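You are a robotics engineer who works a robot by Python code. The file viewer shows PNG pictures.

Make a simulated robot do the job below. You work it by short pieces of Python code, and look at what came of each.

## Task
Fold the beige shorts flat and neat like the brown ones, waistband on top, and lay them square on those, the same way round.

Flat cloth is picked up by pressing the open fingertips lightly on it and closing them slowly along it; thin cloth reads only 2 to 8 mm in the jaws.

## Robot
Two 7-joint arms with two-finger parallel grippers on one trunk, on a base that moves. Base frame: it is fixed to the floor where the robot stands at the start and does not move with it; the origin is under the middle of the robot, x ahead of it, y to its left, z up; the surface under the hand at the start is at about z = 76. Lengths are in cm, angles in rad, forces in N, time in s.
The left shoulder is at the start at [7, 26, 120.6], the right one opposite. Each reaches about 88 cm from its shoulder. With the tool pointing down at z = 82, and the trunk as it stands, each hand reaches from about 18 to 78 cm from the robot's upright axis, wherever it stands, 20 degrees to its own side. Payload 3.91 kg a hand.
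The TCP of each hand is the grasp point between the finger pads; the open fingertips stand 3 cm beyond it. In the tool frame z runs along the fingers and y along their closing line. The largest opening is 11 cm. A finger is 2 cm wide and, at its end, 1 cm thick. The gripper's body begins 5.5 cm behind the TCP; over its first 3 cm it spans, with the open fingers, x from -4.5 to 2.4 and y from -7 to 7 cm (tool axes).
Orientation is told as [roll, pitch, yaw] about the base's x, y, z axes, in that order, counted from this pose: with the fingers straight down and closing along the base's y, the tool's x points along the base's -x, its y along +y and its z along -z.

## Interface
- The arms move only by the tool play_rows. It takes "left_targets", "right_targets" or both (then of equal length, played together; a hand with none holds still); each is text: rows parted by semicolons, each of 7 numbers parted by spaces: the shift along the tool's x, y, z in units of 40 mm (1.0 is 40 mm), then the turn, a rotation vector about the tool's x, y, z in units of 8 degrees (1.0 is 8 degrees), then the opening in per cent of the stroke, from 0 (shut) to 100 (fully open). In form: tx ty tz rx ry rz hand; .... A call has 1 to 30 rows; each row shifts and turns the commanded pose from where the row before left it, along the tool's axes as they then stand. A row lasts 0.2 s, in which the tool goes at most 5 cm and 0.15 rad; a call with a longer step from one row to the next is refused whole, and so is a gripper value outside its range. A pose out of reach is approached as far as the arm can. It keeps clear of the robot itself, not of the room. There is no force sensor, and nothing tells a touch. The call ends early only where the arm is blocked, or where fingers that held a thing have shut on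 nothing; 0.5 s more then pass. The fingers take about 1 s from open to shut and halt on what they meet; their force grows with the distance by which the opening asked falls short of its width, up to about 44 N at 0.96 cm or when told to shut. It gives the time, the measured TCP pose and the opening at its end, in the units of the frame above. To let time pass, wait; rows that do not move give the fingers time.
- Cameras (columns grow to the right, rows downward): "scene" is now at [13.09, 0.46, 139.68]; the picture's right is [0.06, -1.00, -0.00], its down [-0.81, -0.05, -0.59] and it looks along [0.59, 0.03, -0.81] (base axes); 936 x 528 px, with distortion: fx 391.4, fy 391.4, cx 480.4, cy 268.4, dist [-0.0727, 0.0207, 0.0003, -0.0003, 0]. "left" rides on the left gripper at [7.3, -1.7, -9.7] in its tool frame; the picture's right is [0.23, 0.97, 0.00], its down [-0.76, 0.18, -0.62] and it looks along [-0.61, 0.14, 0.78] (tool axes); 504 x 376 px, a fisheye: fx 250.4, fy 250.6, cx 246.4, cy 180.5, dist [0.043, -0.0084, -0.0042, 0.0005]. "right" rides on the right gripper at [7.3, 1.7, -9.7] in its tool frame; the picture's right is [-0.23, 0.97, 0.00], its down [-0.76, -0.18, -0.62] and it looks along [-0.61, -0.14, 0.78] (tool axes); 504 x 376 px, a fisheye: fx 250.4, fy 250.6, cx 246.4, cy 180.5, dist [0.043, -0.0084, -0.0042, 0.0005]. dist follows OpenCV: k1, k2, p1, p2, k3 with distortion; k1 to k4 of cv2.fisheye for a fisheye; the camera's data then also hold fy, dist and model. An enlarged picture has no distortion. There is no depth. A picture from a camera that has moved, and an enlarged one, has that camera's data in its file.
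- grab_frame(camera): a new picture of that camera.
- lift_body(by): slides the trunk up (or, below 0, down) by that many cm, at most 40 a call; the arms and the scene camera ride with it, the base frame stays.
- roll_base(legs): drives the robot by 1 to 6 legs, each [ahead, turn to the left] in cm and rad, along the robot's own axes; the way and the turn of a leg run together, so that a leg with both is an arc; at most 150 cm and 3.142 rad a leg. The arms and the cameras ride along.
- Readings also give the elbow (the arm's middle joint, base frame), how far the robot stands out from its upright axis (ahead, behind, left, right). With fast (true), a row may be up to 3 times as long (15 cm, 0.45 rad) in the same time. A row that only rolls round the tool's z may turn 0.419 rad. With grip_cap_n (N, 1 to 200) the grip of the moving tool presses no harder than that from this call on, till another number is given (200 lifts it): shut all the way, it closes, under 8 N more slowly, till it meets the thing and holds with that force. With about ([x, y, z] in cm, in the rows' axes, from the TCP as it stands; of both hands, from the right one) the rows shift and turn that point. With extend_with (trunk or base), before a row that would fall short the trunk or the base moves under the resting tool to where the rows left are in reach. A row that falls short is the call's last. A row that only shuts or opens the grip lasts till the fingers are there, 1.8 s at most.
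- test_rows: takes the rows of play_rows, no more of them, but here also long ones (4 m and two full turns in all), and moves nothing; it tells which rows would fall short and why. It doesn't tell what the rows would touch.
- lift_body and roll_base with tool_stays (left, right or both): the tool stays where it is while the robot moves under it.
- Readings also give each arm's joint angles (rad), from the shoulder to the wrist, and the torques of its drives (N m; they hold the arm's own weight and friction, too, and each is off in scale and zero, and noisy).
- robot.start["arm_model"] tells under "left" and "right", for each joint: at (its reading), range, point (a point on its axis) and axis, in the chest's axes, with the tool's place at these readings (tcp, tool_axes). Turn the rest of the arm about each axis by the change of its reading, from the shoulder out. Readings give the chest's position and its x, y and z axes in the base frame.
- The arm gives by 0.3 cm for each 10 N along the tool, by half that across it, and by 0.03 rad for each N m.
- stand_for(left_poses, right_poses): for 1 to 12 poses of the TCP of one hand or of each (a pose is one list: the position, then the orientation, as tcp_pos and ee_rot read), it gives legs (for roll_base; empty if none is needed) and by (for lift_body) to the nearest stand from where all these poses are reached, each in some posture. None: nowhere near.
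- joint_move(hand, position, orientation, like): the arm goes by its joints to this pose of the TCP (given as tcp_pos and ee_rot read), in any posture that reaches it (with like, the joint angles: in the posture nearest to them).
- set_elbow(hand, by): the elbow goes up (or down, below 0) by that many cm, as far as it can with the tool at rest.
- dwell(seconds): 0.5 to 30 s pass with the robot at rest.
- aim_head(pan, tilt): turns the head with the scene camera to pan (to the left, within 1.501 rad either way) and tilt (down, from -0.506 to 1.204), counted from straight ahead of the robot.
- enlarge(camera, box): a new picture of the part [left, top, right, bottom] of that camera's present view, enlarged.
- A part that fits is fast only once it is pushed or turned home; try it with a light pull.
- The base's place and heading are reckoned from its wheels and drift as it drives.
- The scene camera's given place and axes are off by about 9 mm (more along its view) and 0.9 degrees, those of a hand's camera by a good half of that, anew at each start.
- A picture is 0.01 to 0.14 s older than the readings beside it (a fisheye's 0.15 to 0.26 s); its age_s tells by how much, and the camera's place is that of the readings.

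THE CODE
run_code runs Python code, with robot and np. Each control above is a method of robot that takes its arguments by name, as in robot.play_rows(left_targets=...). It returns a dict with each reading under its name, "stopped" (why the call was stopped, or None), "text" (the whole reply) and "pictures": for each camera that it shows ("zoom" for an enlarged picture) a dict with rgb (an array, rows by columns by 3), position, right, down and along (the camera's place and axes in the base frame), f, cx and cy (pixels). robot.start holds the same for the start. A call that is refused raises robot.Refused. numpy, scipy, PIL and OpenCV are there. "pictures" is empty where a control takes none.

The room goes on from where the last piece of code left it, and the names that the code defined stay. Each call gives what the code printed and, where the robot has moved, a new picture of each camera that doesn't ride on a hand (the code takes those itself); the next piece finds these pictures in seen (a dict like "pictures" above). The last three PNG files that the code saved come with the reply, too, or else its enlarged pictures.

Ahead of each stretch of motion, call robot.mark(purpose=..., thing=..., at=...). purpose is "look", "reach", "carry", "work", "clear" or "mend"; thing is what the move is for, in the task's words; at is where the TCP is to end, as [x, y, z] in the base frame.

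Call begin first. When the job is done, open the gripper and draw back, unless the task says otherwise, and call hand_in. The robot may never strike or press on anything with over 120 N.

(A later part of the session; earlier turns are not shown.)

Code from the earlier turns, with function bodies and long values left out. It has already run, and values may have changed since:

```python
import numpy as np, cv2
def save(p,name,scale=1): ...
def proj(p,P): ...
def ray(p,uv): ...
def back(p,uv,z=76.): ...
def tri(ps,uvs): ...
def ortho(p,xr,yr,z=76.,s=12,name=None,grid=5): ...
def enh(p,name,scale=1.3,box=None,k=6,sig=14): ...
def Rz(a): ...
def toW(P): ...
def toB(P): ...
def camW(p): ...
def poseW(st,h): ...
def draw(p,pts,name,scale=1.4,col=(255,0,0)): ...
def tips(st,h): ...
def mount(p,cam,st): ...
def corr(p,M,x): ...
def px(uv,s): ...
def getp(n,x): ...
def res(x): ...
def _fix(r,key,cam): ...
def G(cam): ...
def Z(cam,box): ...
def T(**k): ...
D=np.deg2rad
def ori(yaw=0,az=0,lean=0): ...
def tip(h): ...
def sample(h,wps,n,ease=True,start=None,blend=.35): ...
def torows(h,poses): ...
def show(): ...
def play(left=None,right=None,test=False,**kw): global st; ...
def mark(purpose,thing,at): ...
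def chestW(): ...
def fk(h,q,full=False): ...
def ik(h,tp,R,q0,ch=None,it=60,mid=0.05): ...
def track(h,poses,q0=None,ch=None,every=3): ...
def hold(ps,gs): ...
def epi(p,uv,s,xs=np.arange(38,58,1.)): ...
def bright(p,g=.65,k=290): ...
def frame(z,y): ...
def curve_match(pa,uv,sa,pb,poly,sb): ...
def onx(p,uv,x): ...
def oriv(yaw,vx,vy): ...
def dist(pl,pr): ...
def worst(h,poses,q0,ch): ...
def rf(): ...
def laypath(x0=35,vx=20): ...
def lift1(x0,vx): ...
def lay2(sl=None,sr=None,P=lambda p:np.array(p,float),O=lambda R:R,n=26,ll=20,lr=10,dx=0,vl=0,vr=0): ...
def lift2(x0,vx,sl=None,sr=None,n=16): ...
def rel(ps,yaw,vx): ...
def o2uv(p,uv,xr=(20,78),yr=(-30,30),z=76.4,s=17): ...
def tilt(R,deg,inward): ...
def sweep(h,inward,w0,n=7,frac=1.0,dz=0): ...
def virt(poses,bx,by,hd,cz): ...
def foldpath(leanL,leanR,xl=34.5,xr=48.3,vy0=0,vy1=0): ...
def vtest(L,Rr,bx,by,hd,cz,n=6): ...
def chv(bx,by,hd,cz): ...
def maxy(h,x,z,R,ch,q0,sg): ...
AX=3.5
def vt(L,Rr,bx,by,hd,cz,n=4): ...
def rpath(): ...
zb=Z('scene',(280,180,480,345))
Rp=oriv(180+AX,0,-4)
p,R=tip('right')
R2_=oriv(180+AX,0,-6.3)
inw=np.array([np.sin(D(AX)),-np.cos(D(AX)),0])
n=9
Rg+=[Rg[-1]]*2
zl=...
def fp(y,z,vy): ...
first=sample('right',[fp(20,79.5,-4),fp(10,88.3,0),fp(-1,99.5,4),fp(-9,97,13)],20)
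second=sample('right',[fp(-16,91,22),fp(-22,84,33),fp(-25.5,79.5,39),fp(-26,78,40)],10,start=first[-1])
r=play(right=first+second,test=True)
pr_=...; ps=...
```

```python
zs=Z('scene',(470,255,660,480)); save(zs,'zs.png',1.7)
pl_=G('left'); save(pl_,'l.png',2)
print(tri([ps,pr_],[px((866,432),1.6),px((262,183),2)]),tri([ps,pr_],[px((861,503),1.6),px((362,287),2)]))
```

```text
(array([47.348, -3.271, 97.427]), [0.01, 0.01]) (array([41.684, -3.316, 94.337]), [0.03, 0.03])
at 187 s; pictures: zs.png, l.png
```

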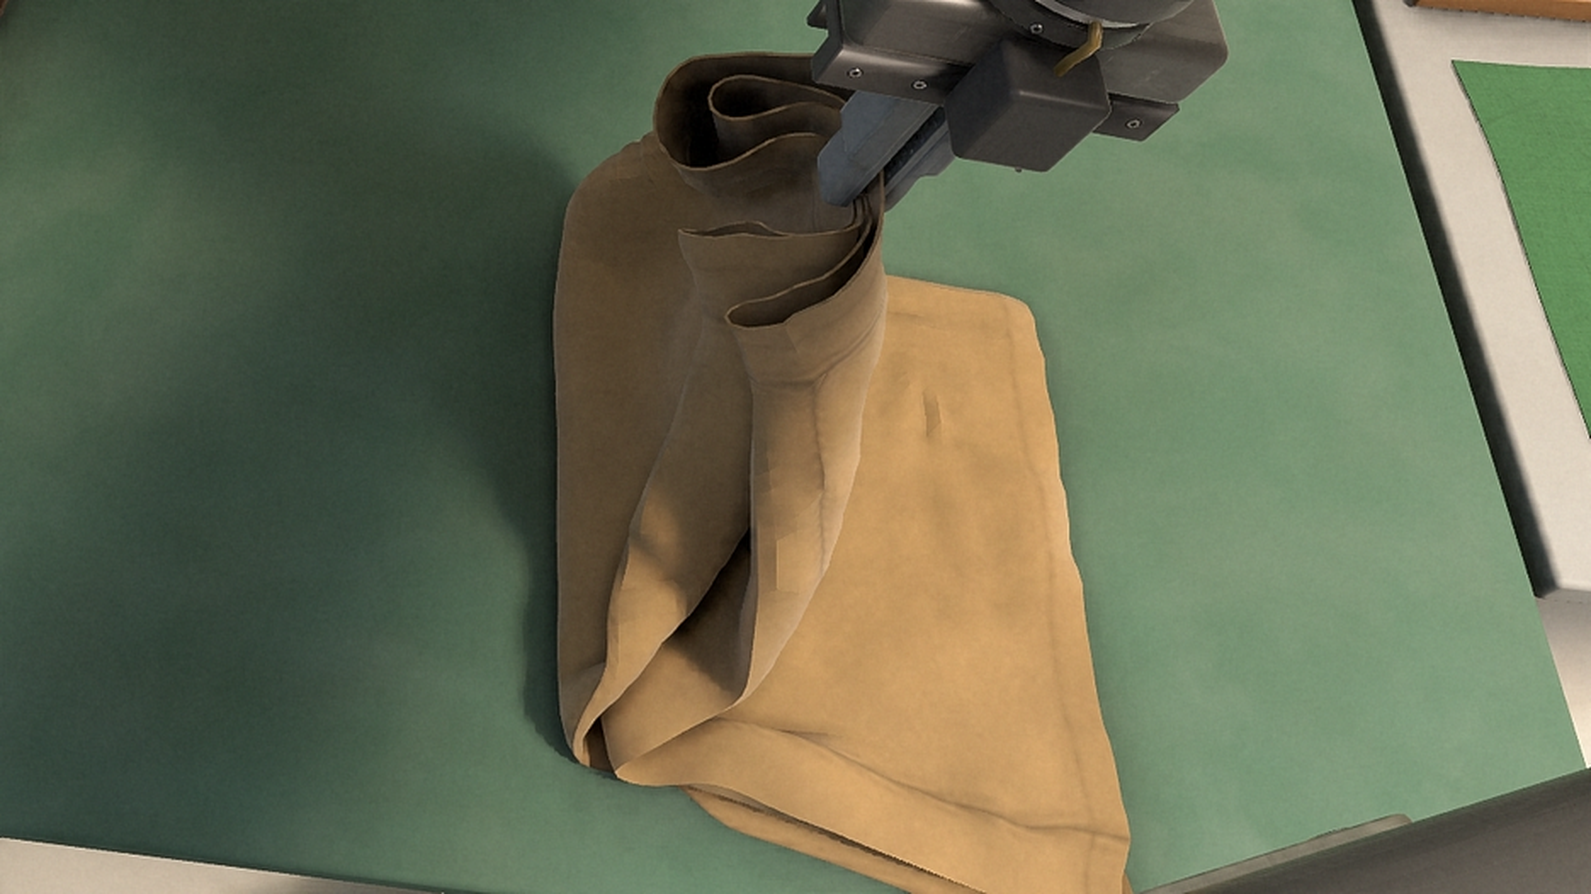

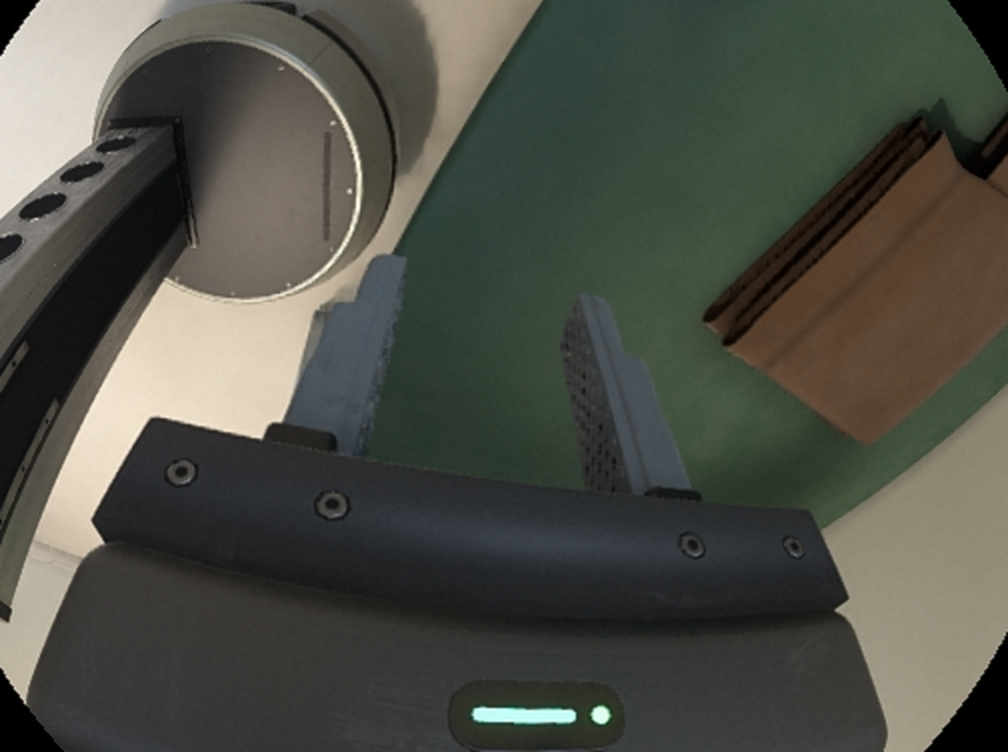

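```python
second=sample('right',[fp(-16,92,24),fp(-22,85.5,35),fp(-24.5,82,40)],9)
r=play(right=second,test=True)
if 'every row' in r['text']:
    play(right=second)
    ps=G('scene'); zs=Z('scene',(480,290,740,500)); save(zs,'zs.png',1.7); pr_=G('right'); save(pr_,'r.png',2)
```

```text
right rows 9 max step [3.287 0.07 ]
every row is in reach
left tip [22.88 35.23 86.01] z [ 0.13 -0.05 -0.99] y [0.95 0.3  0.11] w 5.01 q [1.593, 0.721, -2.147, 2.47, -1.093, -0.529, 1.567] tq [15.44, -1.84, 4.68, 0.79, 0.04, 0.05, -0.29]
right tip [ 43.65 -24.45  81.93] z [-0.    0.64 -0.77] y [ 0.06 -0.77 -0.64] w 0.45 q [1.225, 1.499, -2.077, 2.03, -0.332, 0.173, -0.944] tq [4.97, 7.47, 5.84, 1.9, 1.36, 0.37, 0.03]
t 188.7 chest [  0.   -0.1 125.1] stopped None
at 189 s; pictures: scene, zs.png, r.png
```

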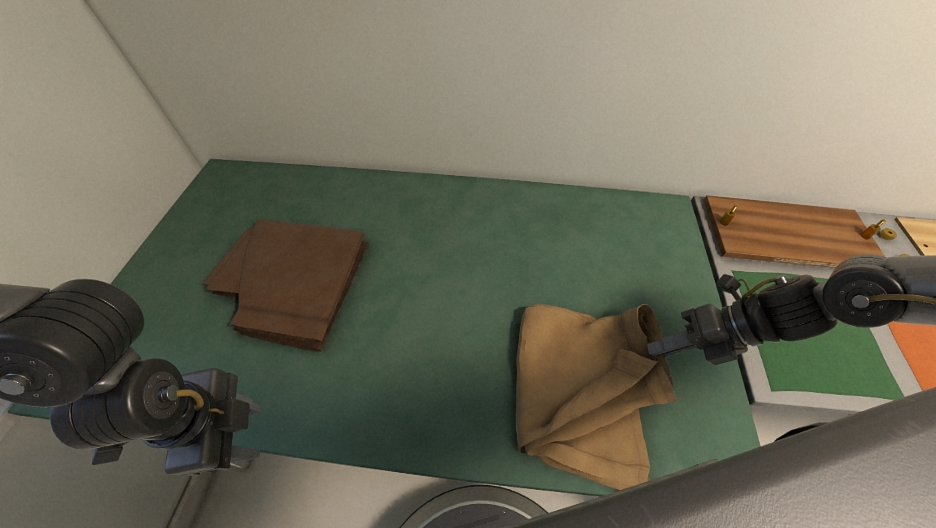

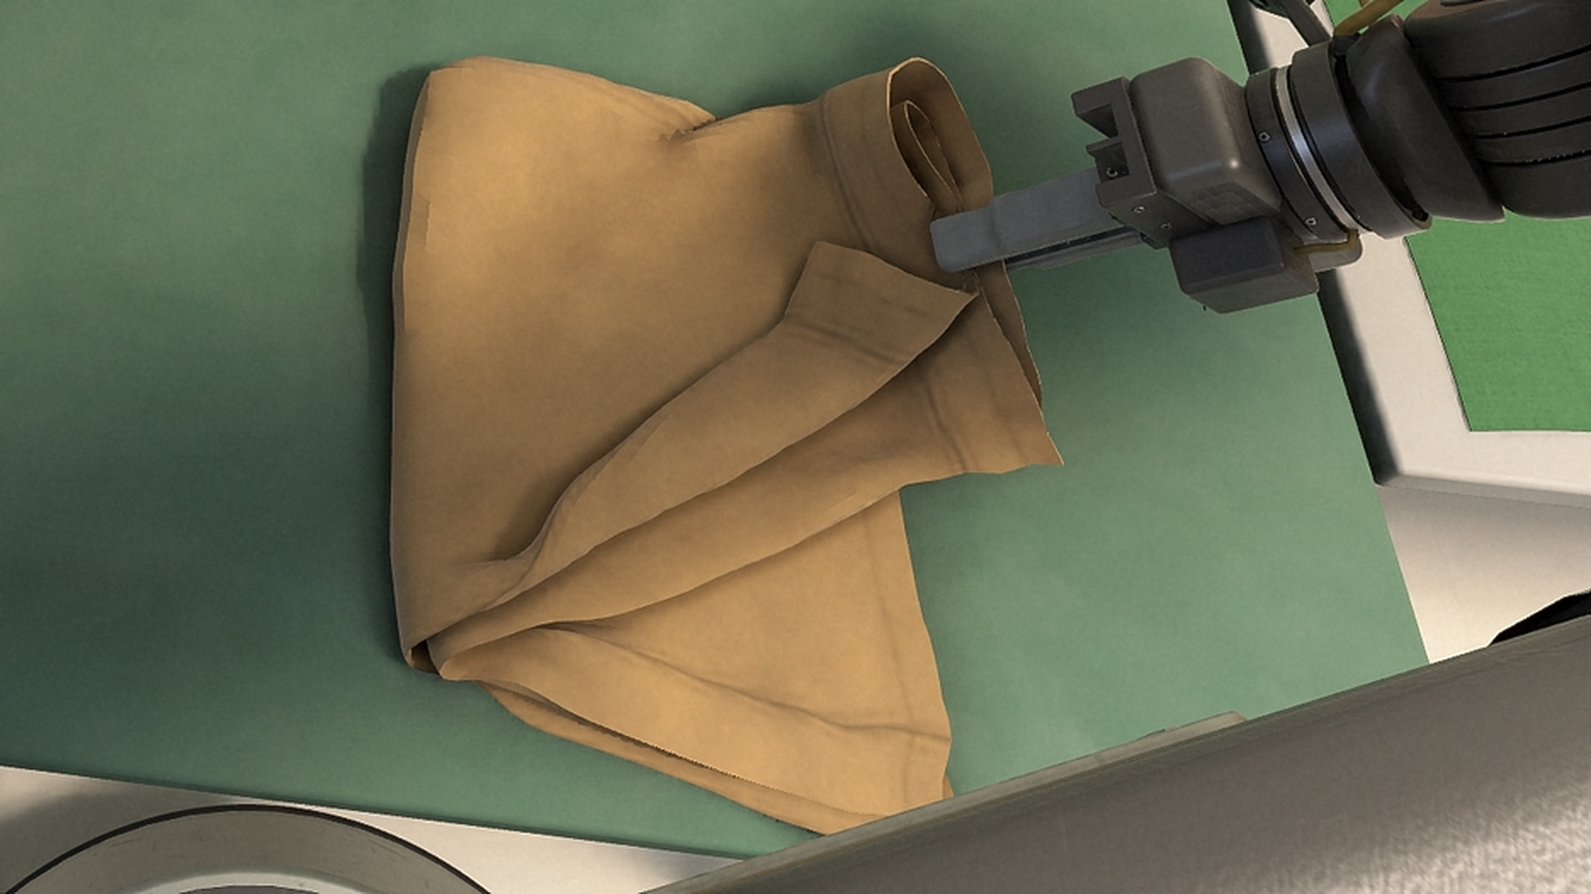

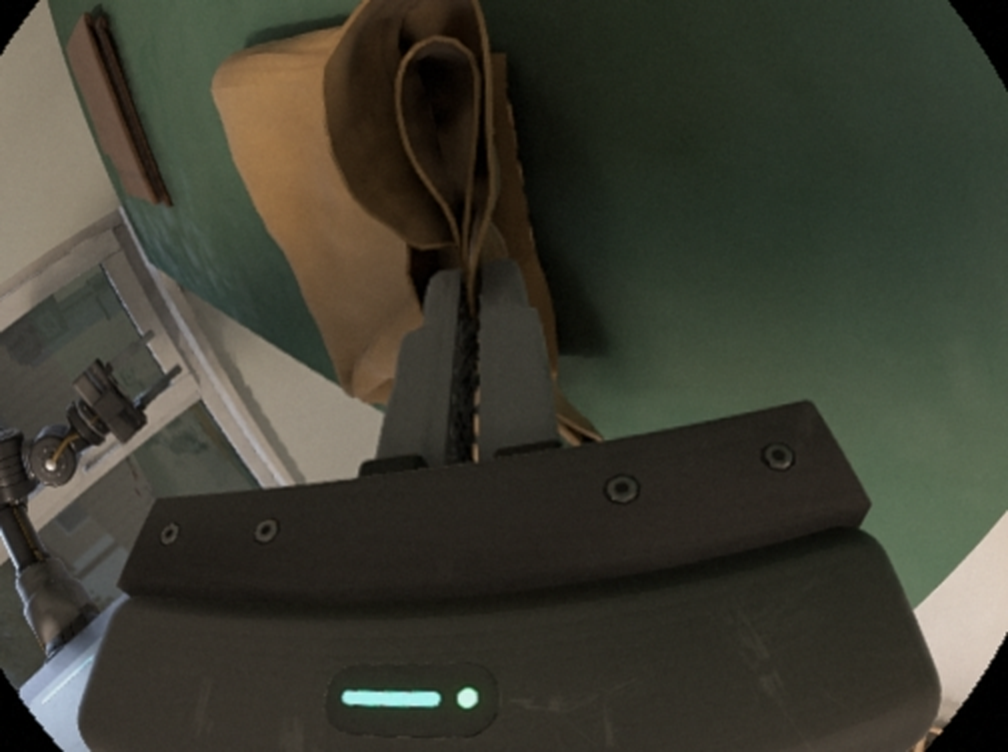

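```python
ortho(zs,(20,58),(-36,6),z=76.7,s=22,name='o.png',grid=5)
ortho(ps,(15,95),(-50,70),z=76.1,s=10,name='o1.png')
zr=Z('right',(90,0,330,240)); save(zr,'zr.png',2)
```

```text
at 189 s; pictures: o.png, o1.png, zr.png
```

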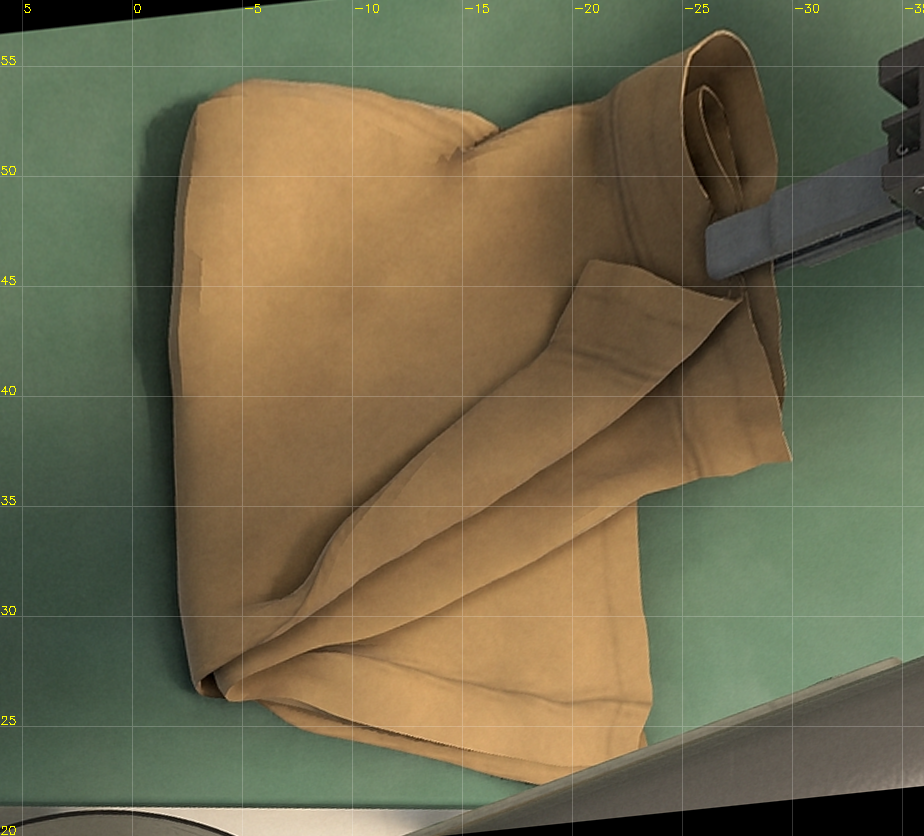

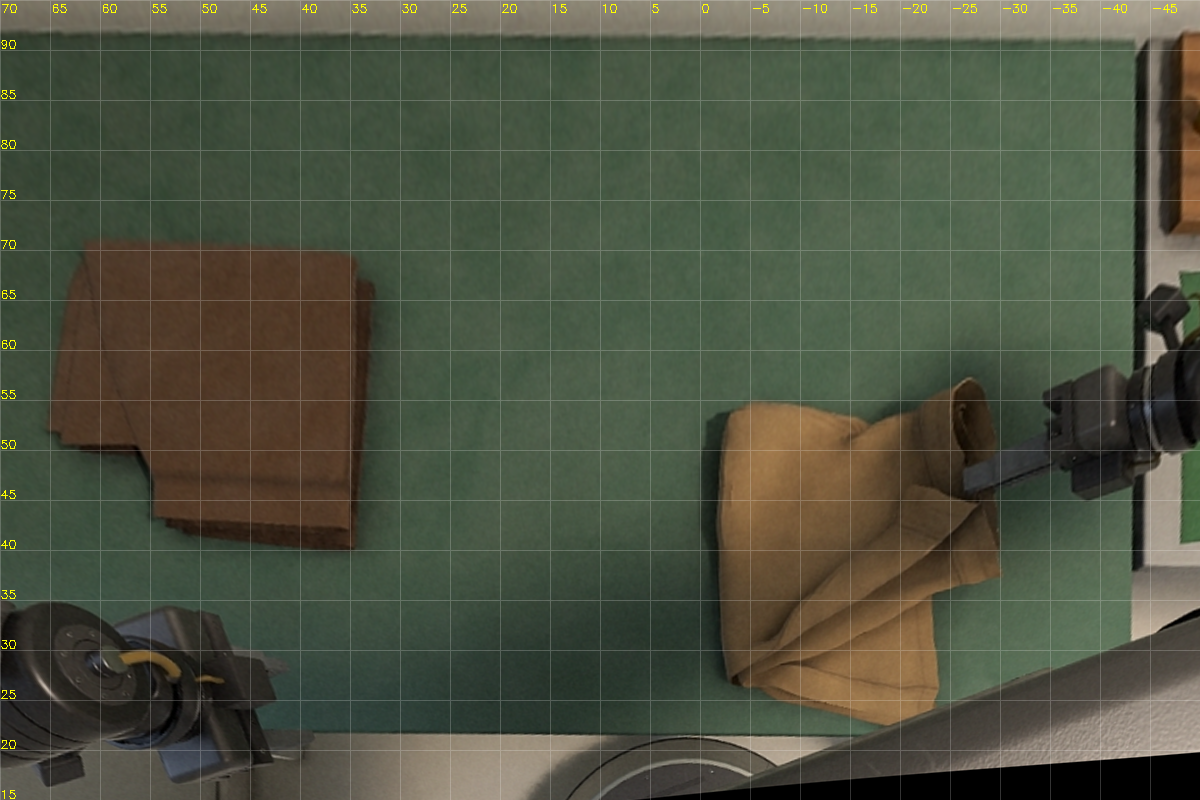

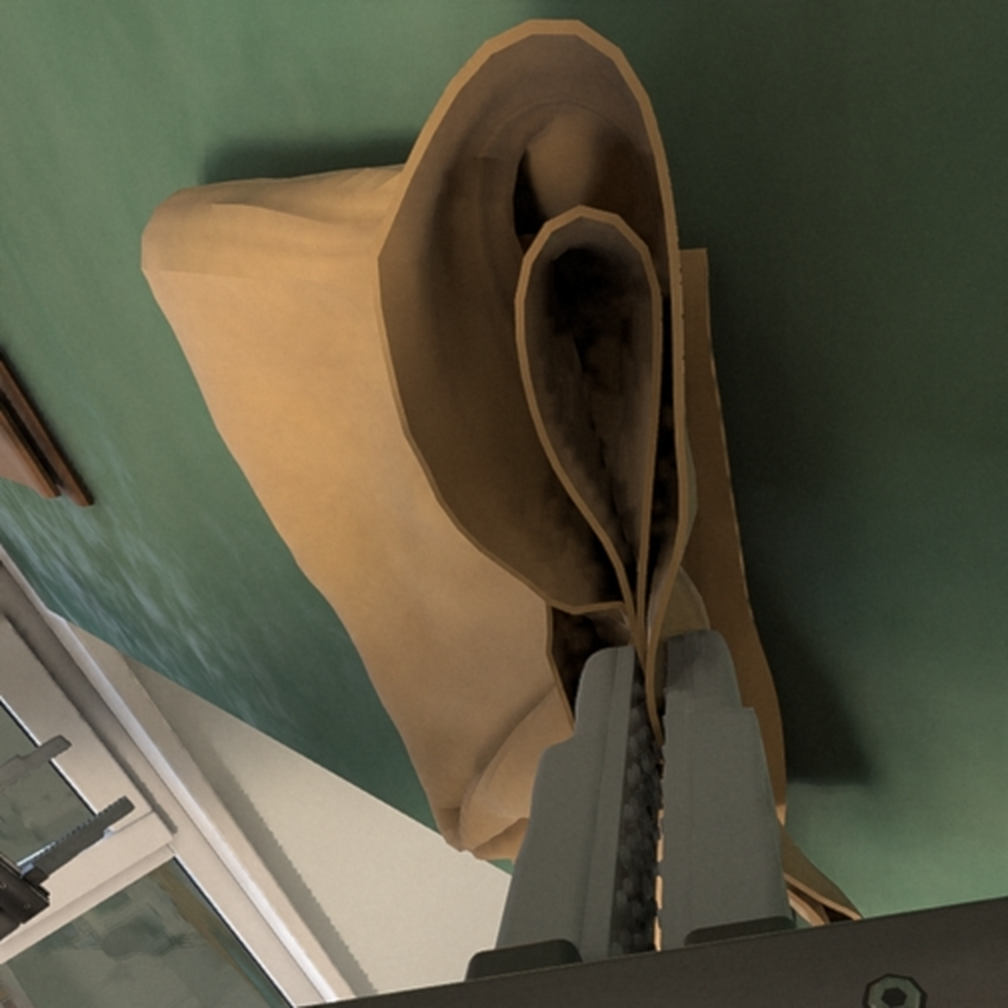

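```python
Rg=sample('right',[fp(-26.2,79.8,42),fp(-26.7,78.2,43)],5)
p,R,_=Rg[-1]; Rg+=[(p,R,10),(p,R,20),(p,R,25)]
Rg2=sample('right',[(p+[0.2,-3.8,2.2],R,25),((45.5,-29,86),oriv(170,0,25),25)],8,start=Rg[-1])
r=play(right=Rg+Rg2,test=True)
if 'every row' in r['text']:
    play(right=Rg)
    mark('clear','beige shorts waistband',(45.5,-30,88.7))
    play(right=Rg2)
    ps=G('scene'); zs=Z('scene',(480,290,740,500)); save(zs,'zs.png',1.7); pr_=G('right'); save(pr_,'r.png',2)
```

```text
right rows 16 max step [1.863 0.09 ]
every row is in reach
left tip [22.88 35.23 86.01] z [ 0.13 -0.05 -0.99] y [0.95 0.3  0.11] w 5.01 q [1.593, 0.719, -2.147, 2.47, -1.093, -0.529, 1.567] tq [15.94, -1.13, 4.7, 0.39, 0.12, 0.1, -0.18]
right tip [ 43.73 -26.7   78.26] z [ 0.    0.68 -0.73] y [ 0.06 -0.73 -0.68] w 2.76 q [1.107, 1.452, -2.128, 1.871, -0.147, 0.312, -1.011] tq [4.88, 9.68, 4.78, 1.39, 1.2, 0.47, -0.04]
t 190.9 chest [ -0.   -0.1 125.1] stopped None
left tip [22.87 35.24 86.01] z [ 0.13 -0.05 -0.99] y [0.95 0.3  0.11] w 5.01 q [1.593, 0.719, -2.147, 2.47, -1.093, -0.529, 1.567] tq [15.66, -1.14, 4.68, 0.9, 0.21, -0.01, -0.18]
right tip [ 45.44 -29.05  85.97] z [ 0.    0.42 -0.91] y [-0.17 -0.89 -0.42] w 2.76 q [1.335, 1.573, -1.852, 2.121, -0.799, 0.038, -0.593] tq [4.89, 5.06, 7.23, 1.1, 0.88, 0.14, -0.04]
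t 192.9 chest [ -0.   -0.1 125.1] stopped None
at 193 s; pictures: scene, zs.png, r.png
```

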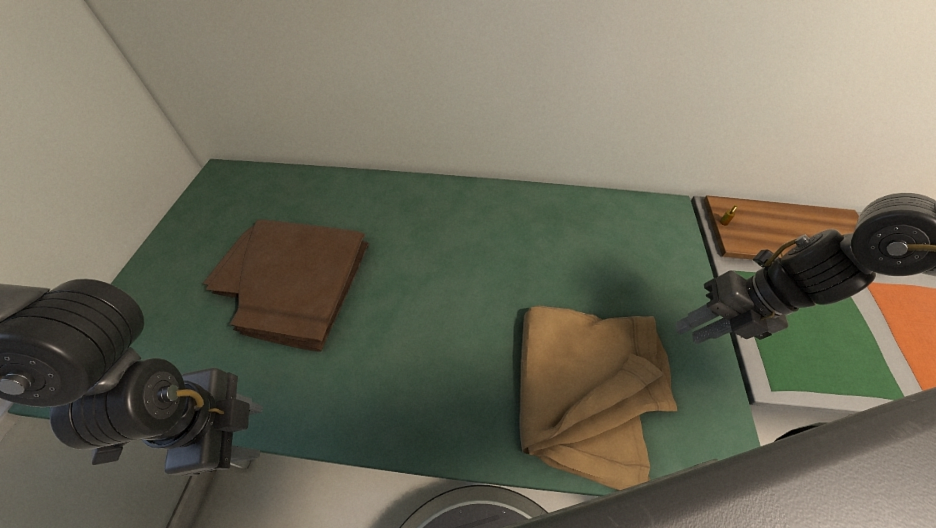

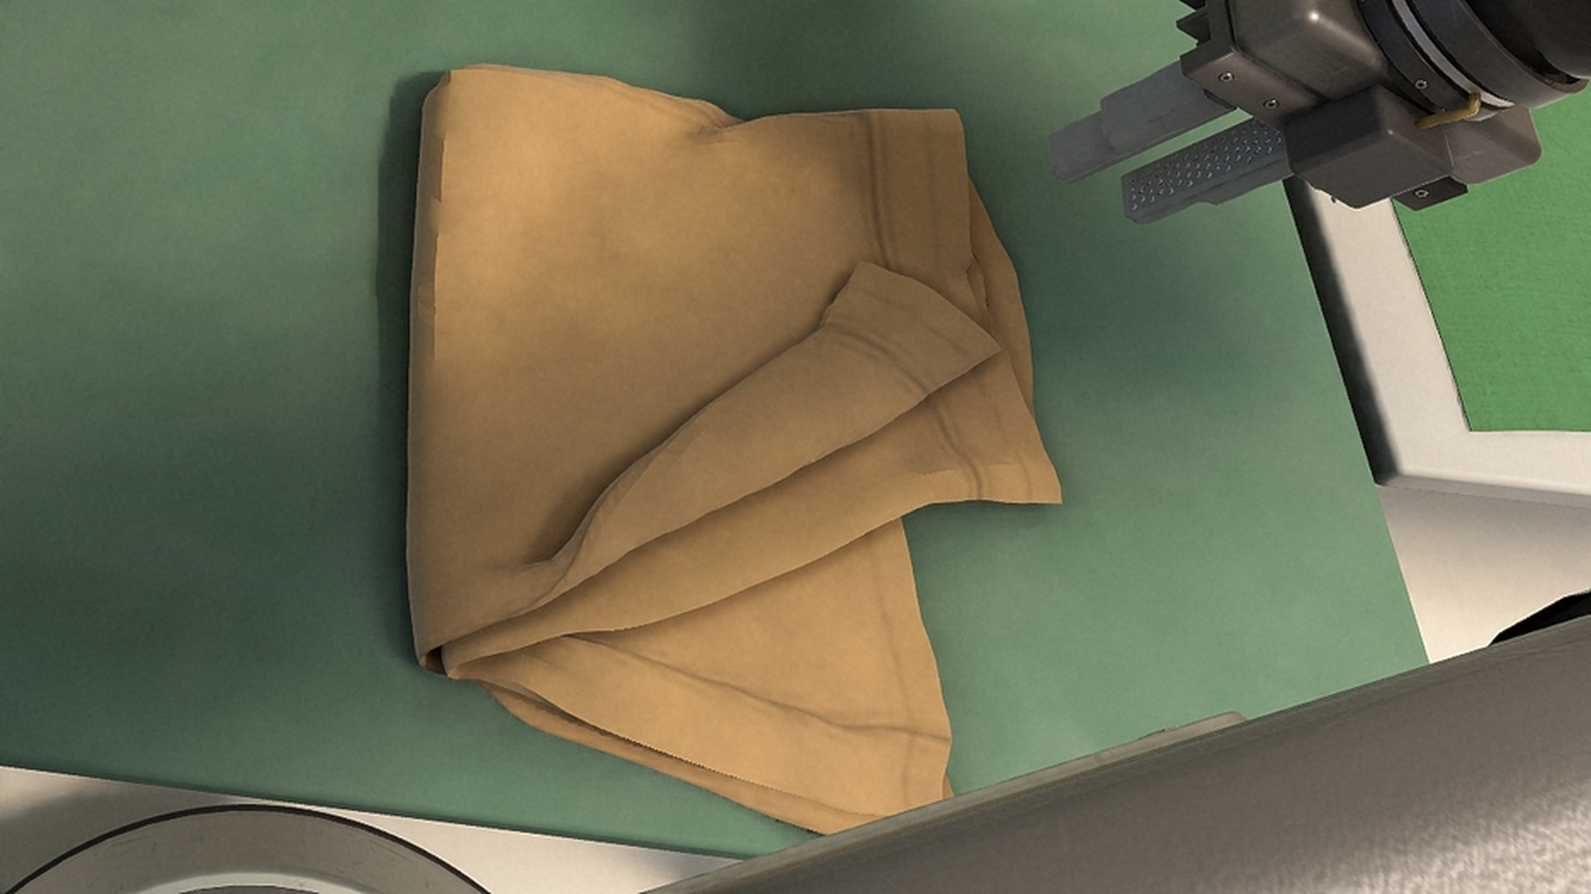

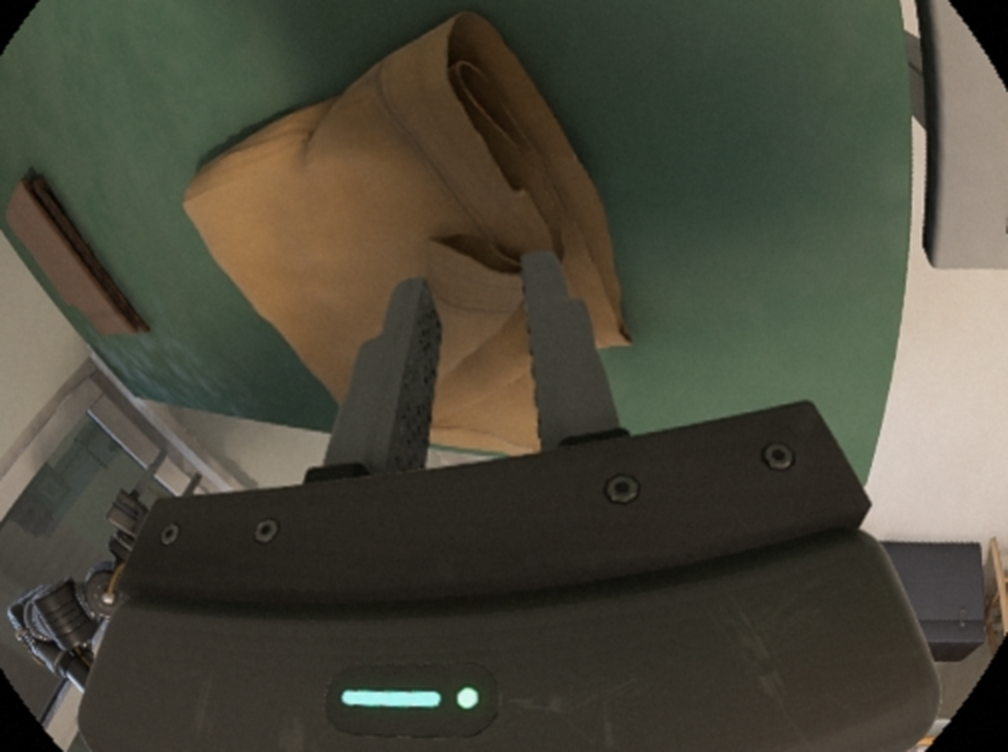

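```python
zr=Z('right',(170,0,340,200)); save(zr,'zr.png',2)
zs2=Z('scene',(570,305,690,435)); save(zs2,'zs.png',1.7)
ortho(zs,(20,58),(-36,6),z=78.5,s=22,name='o.png',grid=5)
```

```text
at 193 s; pictures: zr.png, zs.png, o.png
```

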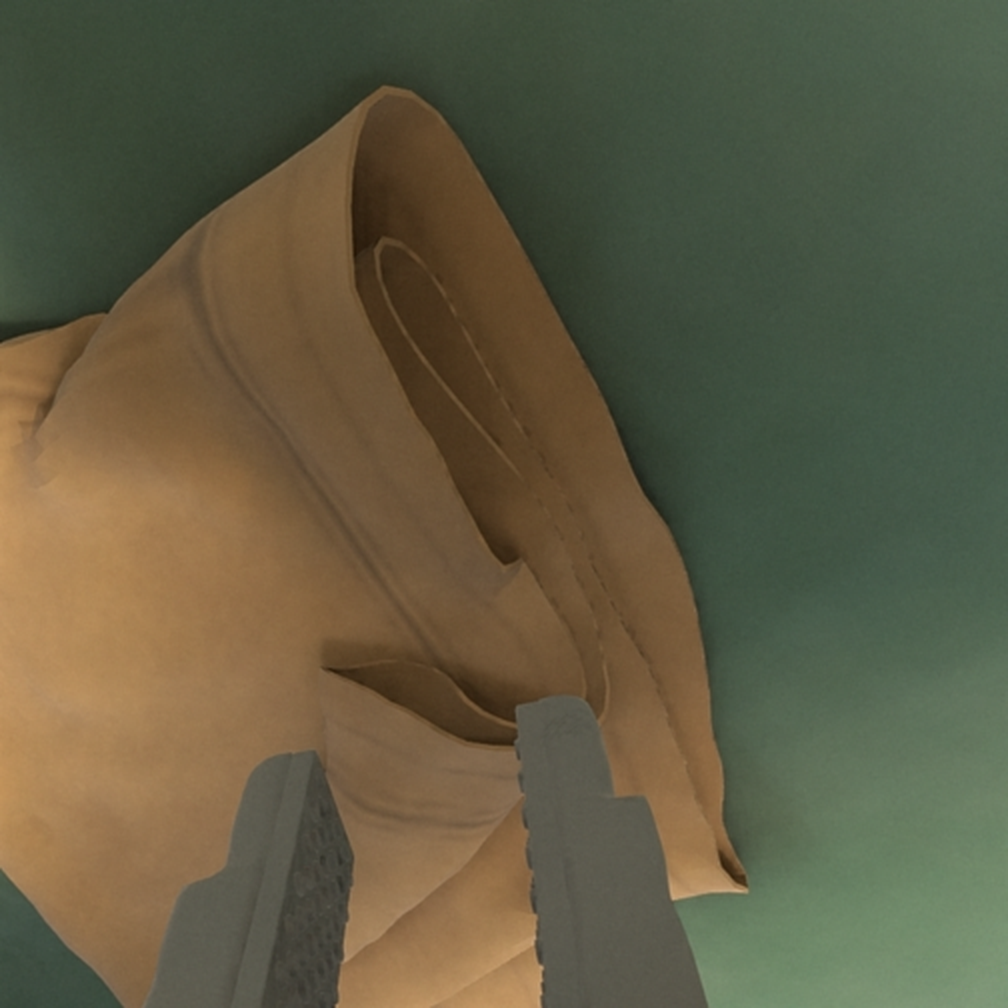

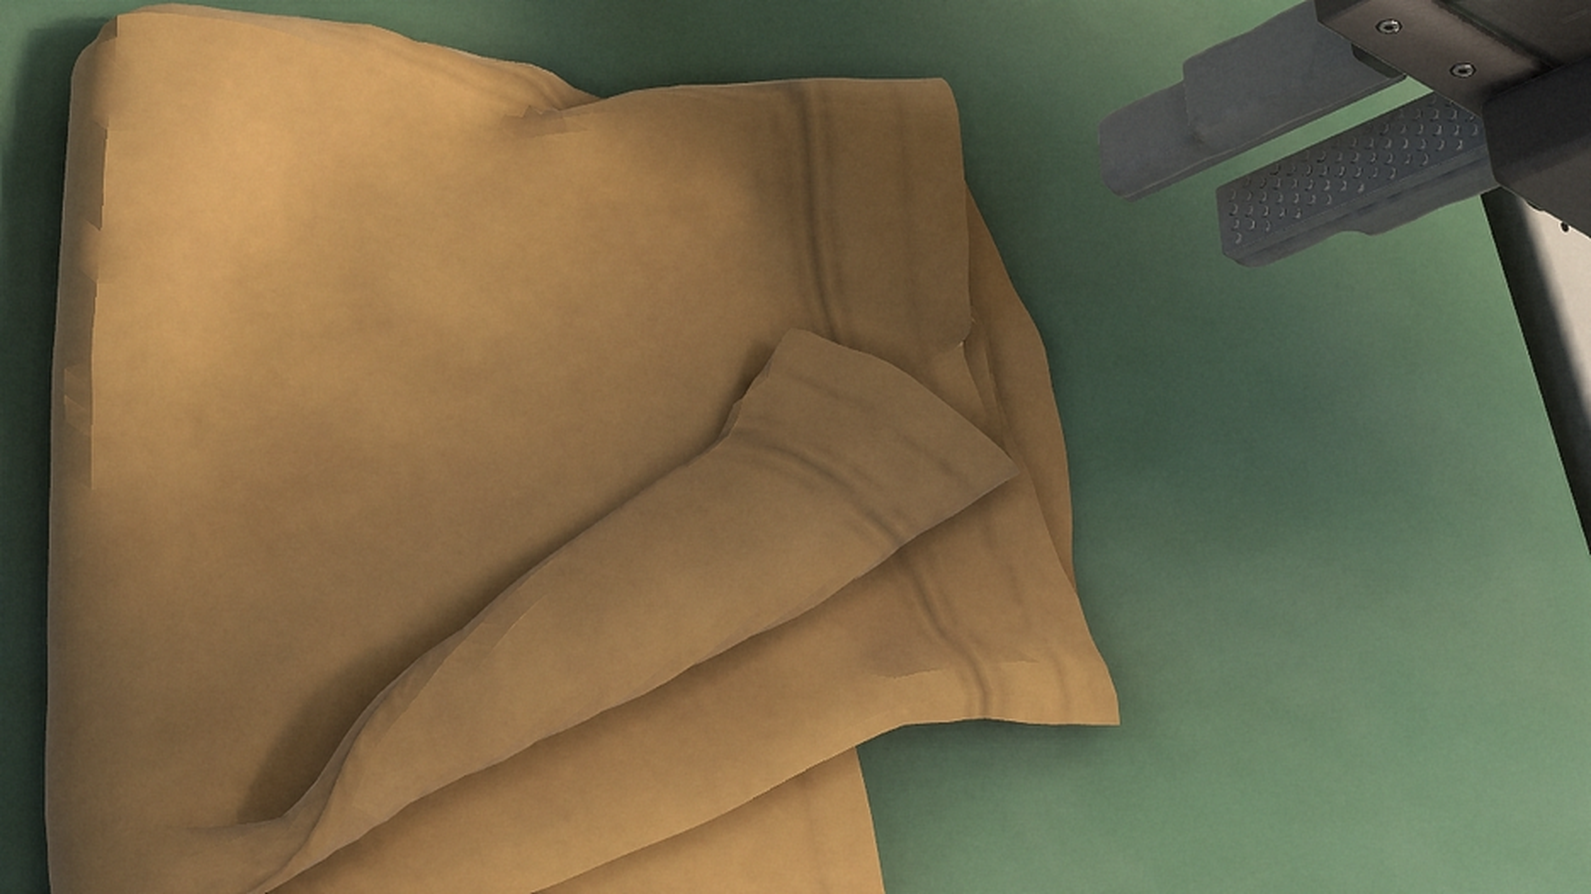

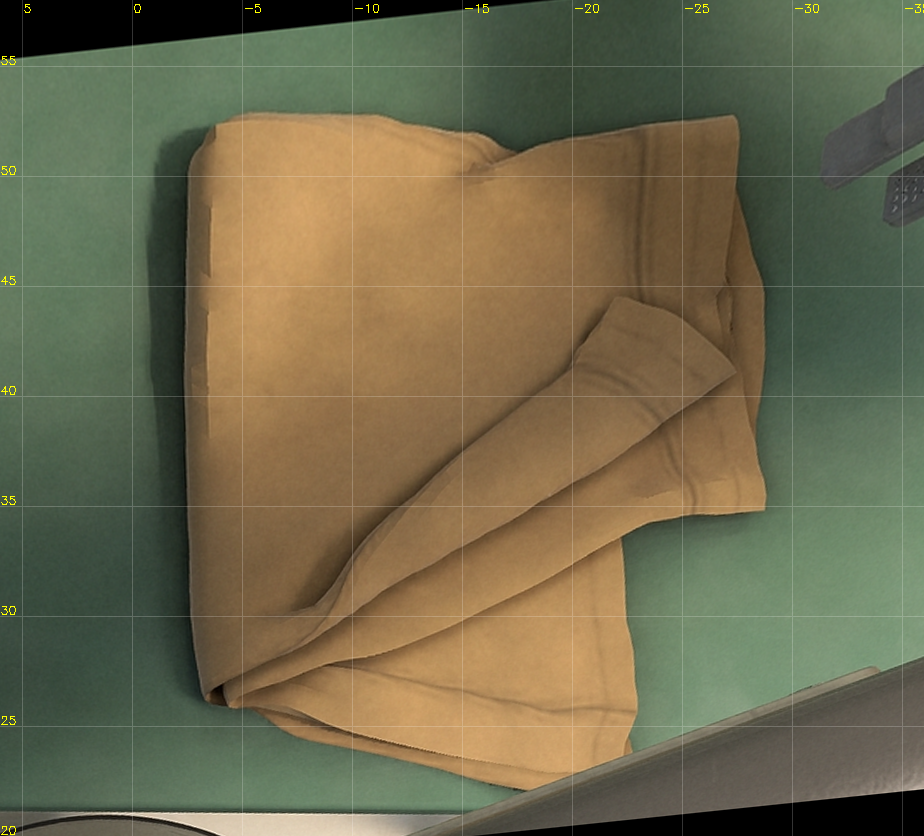

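```python
for nm,a,b in [('flap corner',(323,668),(793,329)),('low near corner',(748,890),(1119,724)),('top notch',(521,561),(963,345)),('far top',(383,87),(944,79)),('dent',(40,440),(528,112)),('flap seam',(330,760),(733,428))]:
    print(nm,tri([zr,zs2],[px(a,2),px(b,1.7)]))
poly=[(793,329),(830,340),(880,358),(930,392),(975,430),(1018,468)]
for uv in [(380,692),(430,722),(470,742),(510,745)]: print('flap waist edge',curve_match(zr,uv,2,zs2,poly,1.7))
poly=[(802,82),(808,180),(815,260),(830,330)]
for uv in [(205,300),(270,420),(350,540),(420,630)]: print('band seam',curve_match(zr,uv,2,zs2,poly,1.7))
print('fold far',tri([pr_,zs],[px((184,205),2),px((448,70),1.7)]))
```

```text
flap corner (array([ 44.273, -21.924,  78.951]), [0.01, 0.01])
low near corner (array([ 35.28 , -29.403,  77.135]), [0.02, 0.02])
top notch (array([ 45.031, -26.991,  77.5  ]), [0.04, 0.04])
far top (array([ 53.168, -27.779,  77.675]), [0.07, 0.07])
dent (array([ 50.793, -15.831,  77.365]), [0.23, 0.23])
flap seam (array([ 41.512, -20.18 ,  78.483]), [0.01, 0.01])
flap waist edge (array([ 43.63, -23.47,  79.36]), 0.01)
flap waist edge (array([ 42.84, -24.58,  79.63]), 0.01)
flap waist edge (array([ 42.2 , -25.35,  79.64]), 0.01)
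flap waist edge (array([ 41.8 , -26.07,  79.33]), 0.01)
band seam (array([ 51.67, -23.29,  78.44]), 0.01)
band seam (array([ 49.37, -23.2 ,  78.21]), 0.0)
band seam (array([ 46.49, -23.3 ,  77.69]), 0.0)
band seam (array([ 44.51, -23.67,  77.76]), 0.51)
fold far (array([51.704, -3.632, 79.269]), [0.13, 0.13])
at 193 s; pictures: none, as the robot has not moved
```

```python
nv=np.array([-.858,-.513,0]); S0=np.array([43.9,-21.5,0])-3.2*nv
Rb=ori(211,211,8)
def bp(s,z,g=12,R=Rb): return (S0+s*nv+[0,0,z],R,g)
A1=sample('right',[bp(-.8,82),bp(0,78.0)],10)
A2=sample('right',[bp(4,78.1),bp(8,78.7),bp(12,79.0),bp(15,79.0,12,ori(211,211,12)),bp(16.5,83,12,ori(211,211,16))],14,start=A1[-1])
r=play(right=A1+A2,test=True)
if 'every row' in r['text']:
    mark('mend','beige shorts, folded-in corner',S0+15*nv+[0,0,82])
    play(right=A1)
    zr=Z('right',(150,60,350,240)); save(zr,'zr.png',1.8); zs2=Z('scene',(570,305,690,435)); save(zs2,'zs.png',1.4)
```

```text
right rows 24 max step [2.305 0.124]
every row is in reach
left tip [22.89 35.28 86.  ] z [ 0.13 -0.05 -0.99] y [0.95 0.3  0.11] w 5.01 q [1.593, 0.719, -2.147, 2.471, -1.094, -0.527, 1.569] tq [15.25, -1.53, 4.38, 0.49, 0.16, 0.01, -0.25]
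right tip [ 46.66 -19.84  77.98] z [-0.12 -0.07 -0.99] y [ 0.52 -0.86 -0.  ] w 1.36 q [1.342, 0.866, -1.95, 1.963, -1.197, -0.23, -0.693] tq [11.8, 4.36, 6.31, 1.31, -0.14, -0.04, 0.03]
t 195.3 chest [  0.    0.  125.1] stopped None
at 195 s; pictures: scene, zr.png, zs.png
```

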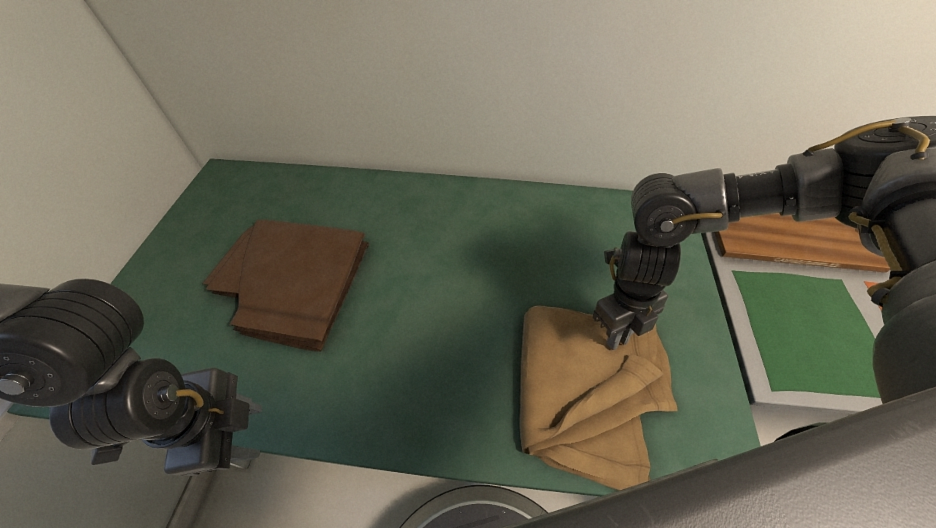

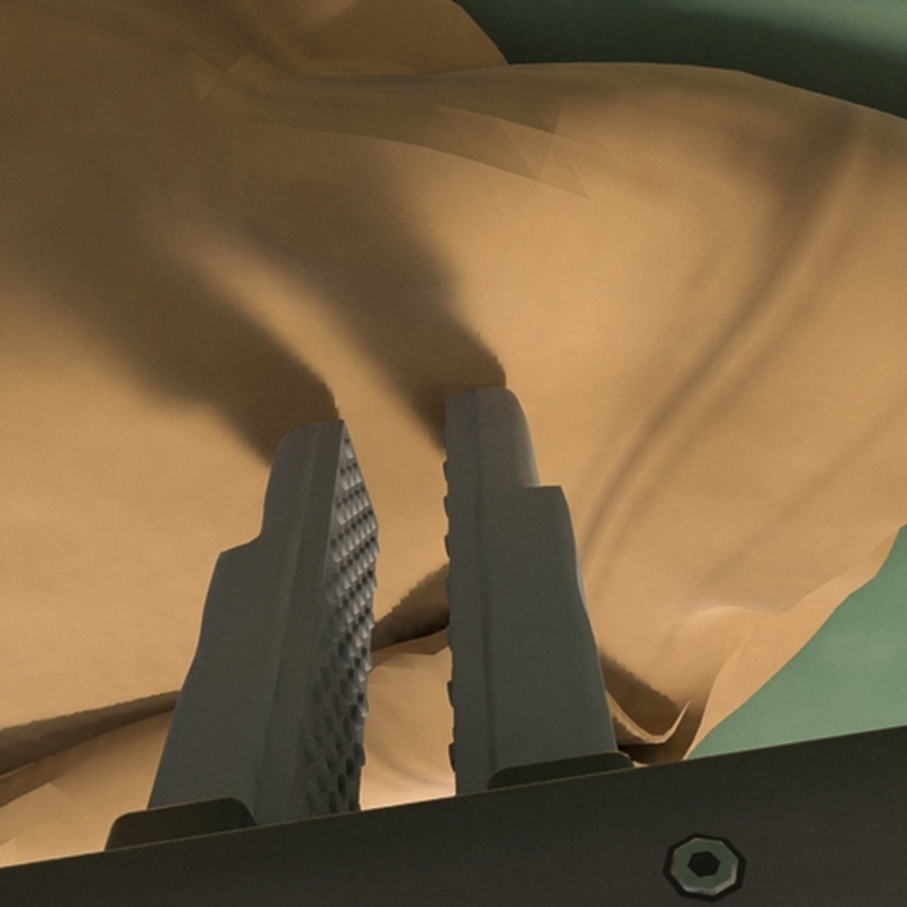

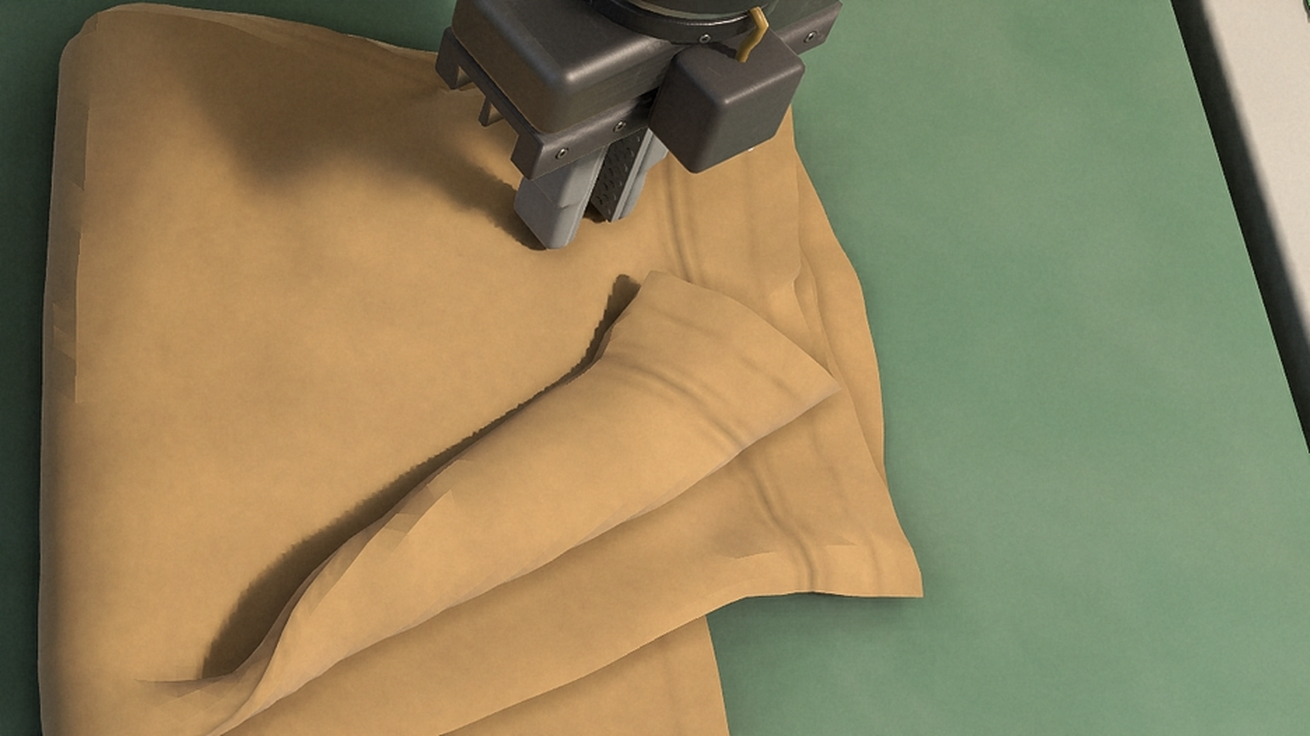

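```python
A2=sample('right',[bp(4,78.1),bp(8,78.6),bp(12,78.9),bp(15,79.0,12,ori(211,211,12)),bp(16.5,83,12,ori(211,211,16))],15)
play(right=A2)
ps=G('scene'); zs=Z('scene',(480,290,740,500)); save(zs,'zs.png',1.7); pr_=G('right'); save(pr_,'r.png',2)
```

```text
left tip [22.87 35.24 86.01] z [ 0.13 -0.05 -0.99] y [0.95 0.3  0.11] w 5.01 q [1.593, 0.719, -2.147, 2.47, -1.093, -0.529, 1.567] tq [15.81, -0.31, 4.93, 0.11, 0.14, 0.12, -0.17]
right tip [ 32.51 -28.31  83.06] z [-0.23 -0.14 -0.96] y [ 0.52 -0.86  0.  ] w 1.36 q [1.382, 1.068, -2.065, 2.449, -1.318, -0.304, -0.415] tq [7.85, 3.22, 3.92, 2.14, -0.2, 0.2, -0.08]
t 198.7 chest [ -0.   -0.  125.1] stopped None
at 199 s; pictures: scene, zs.png, r.png
```

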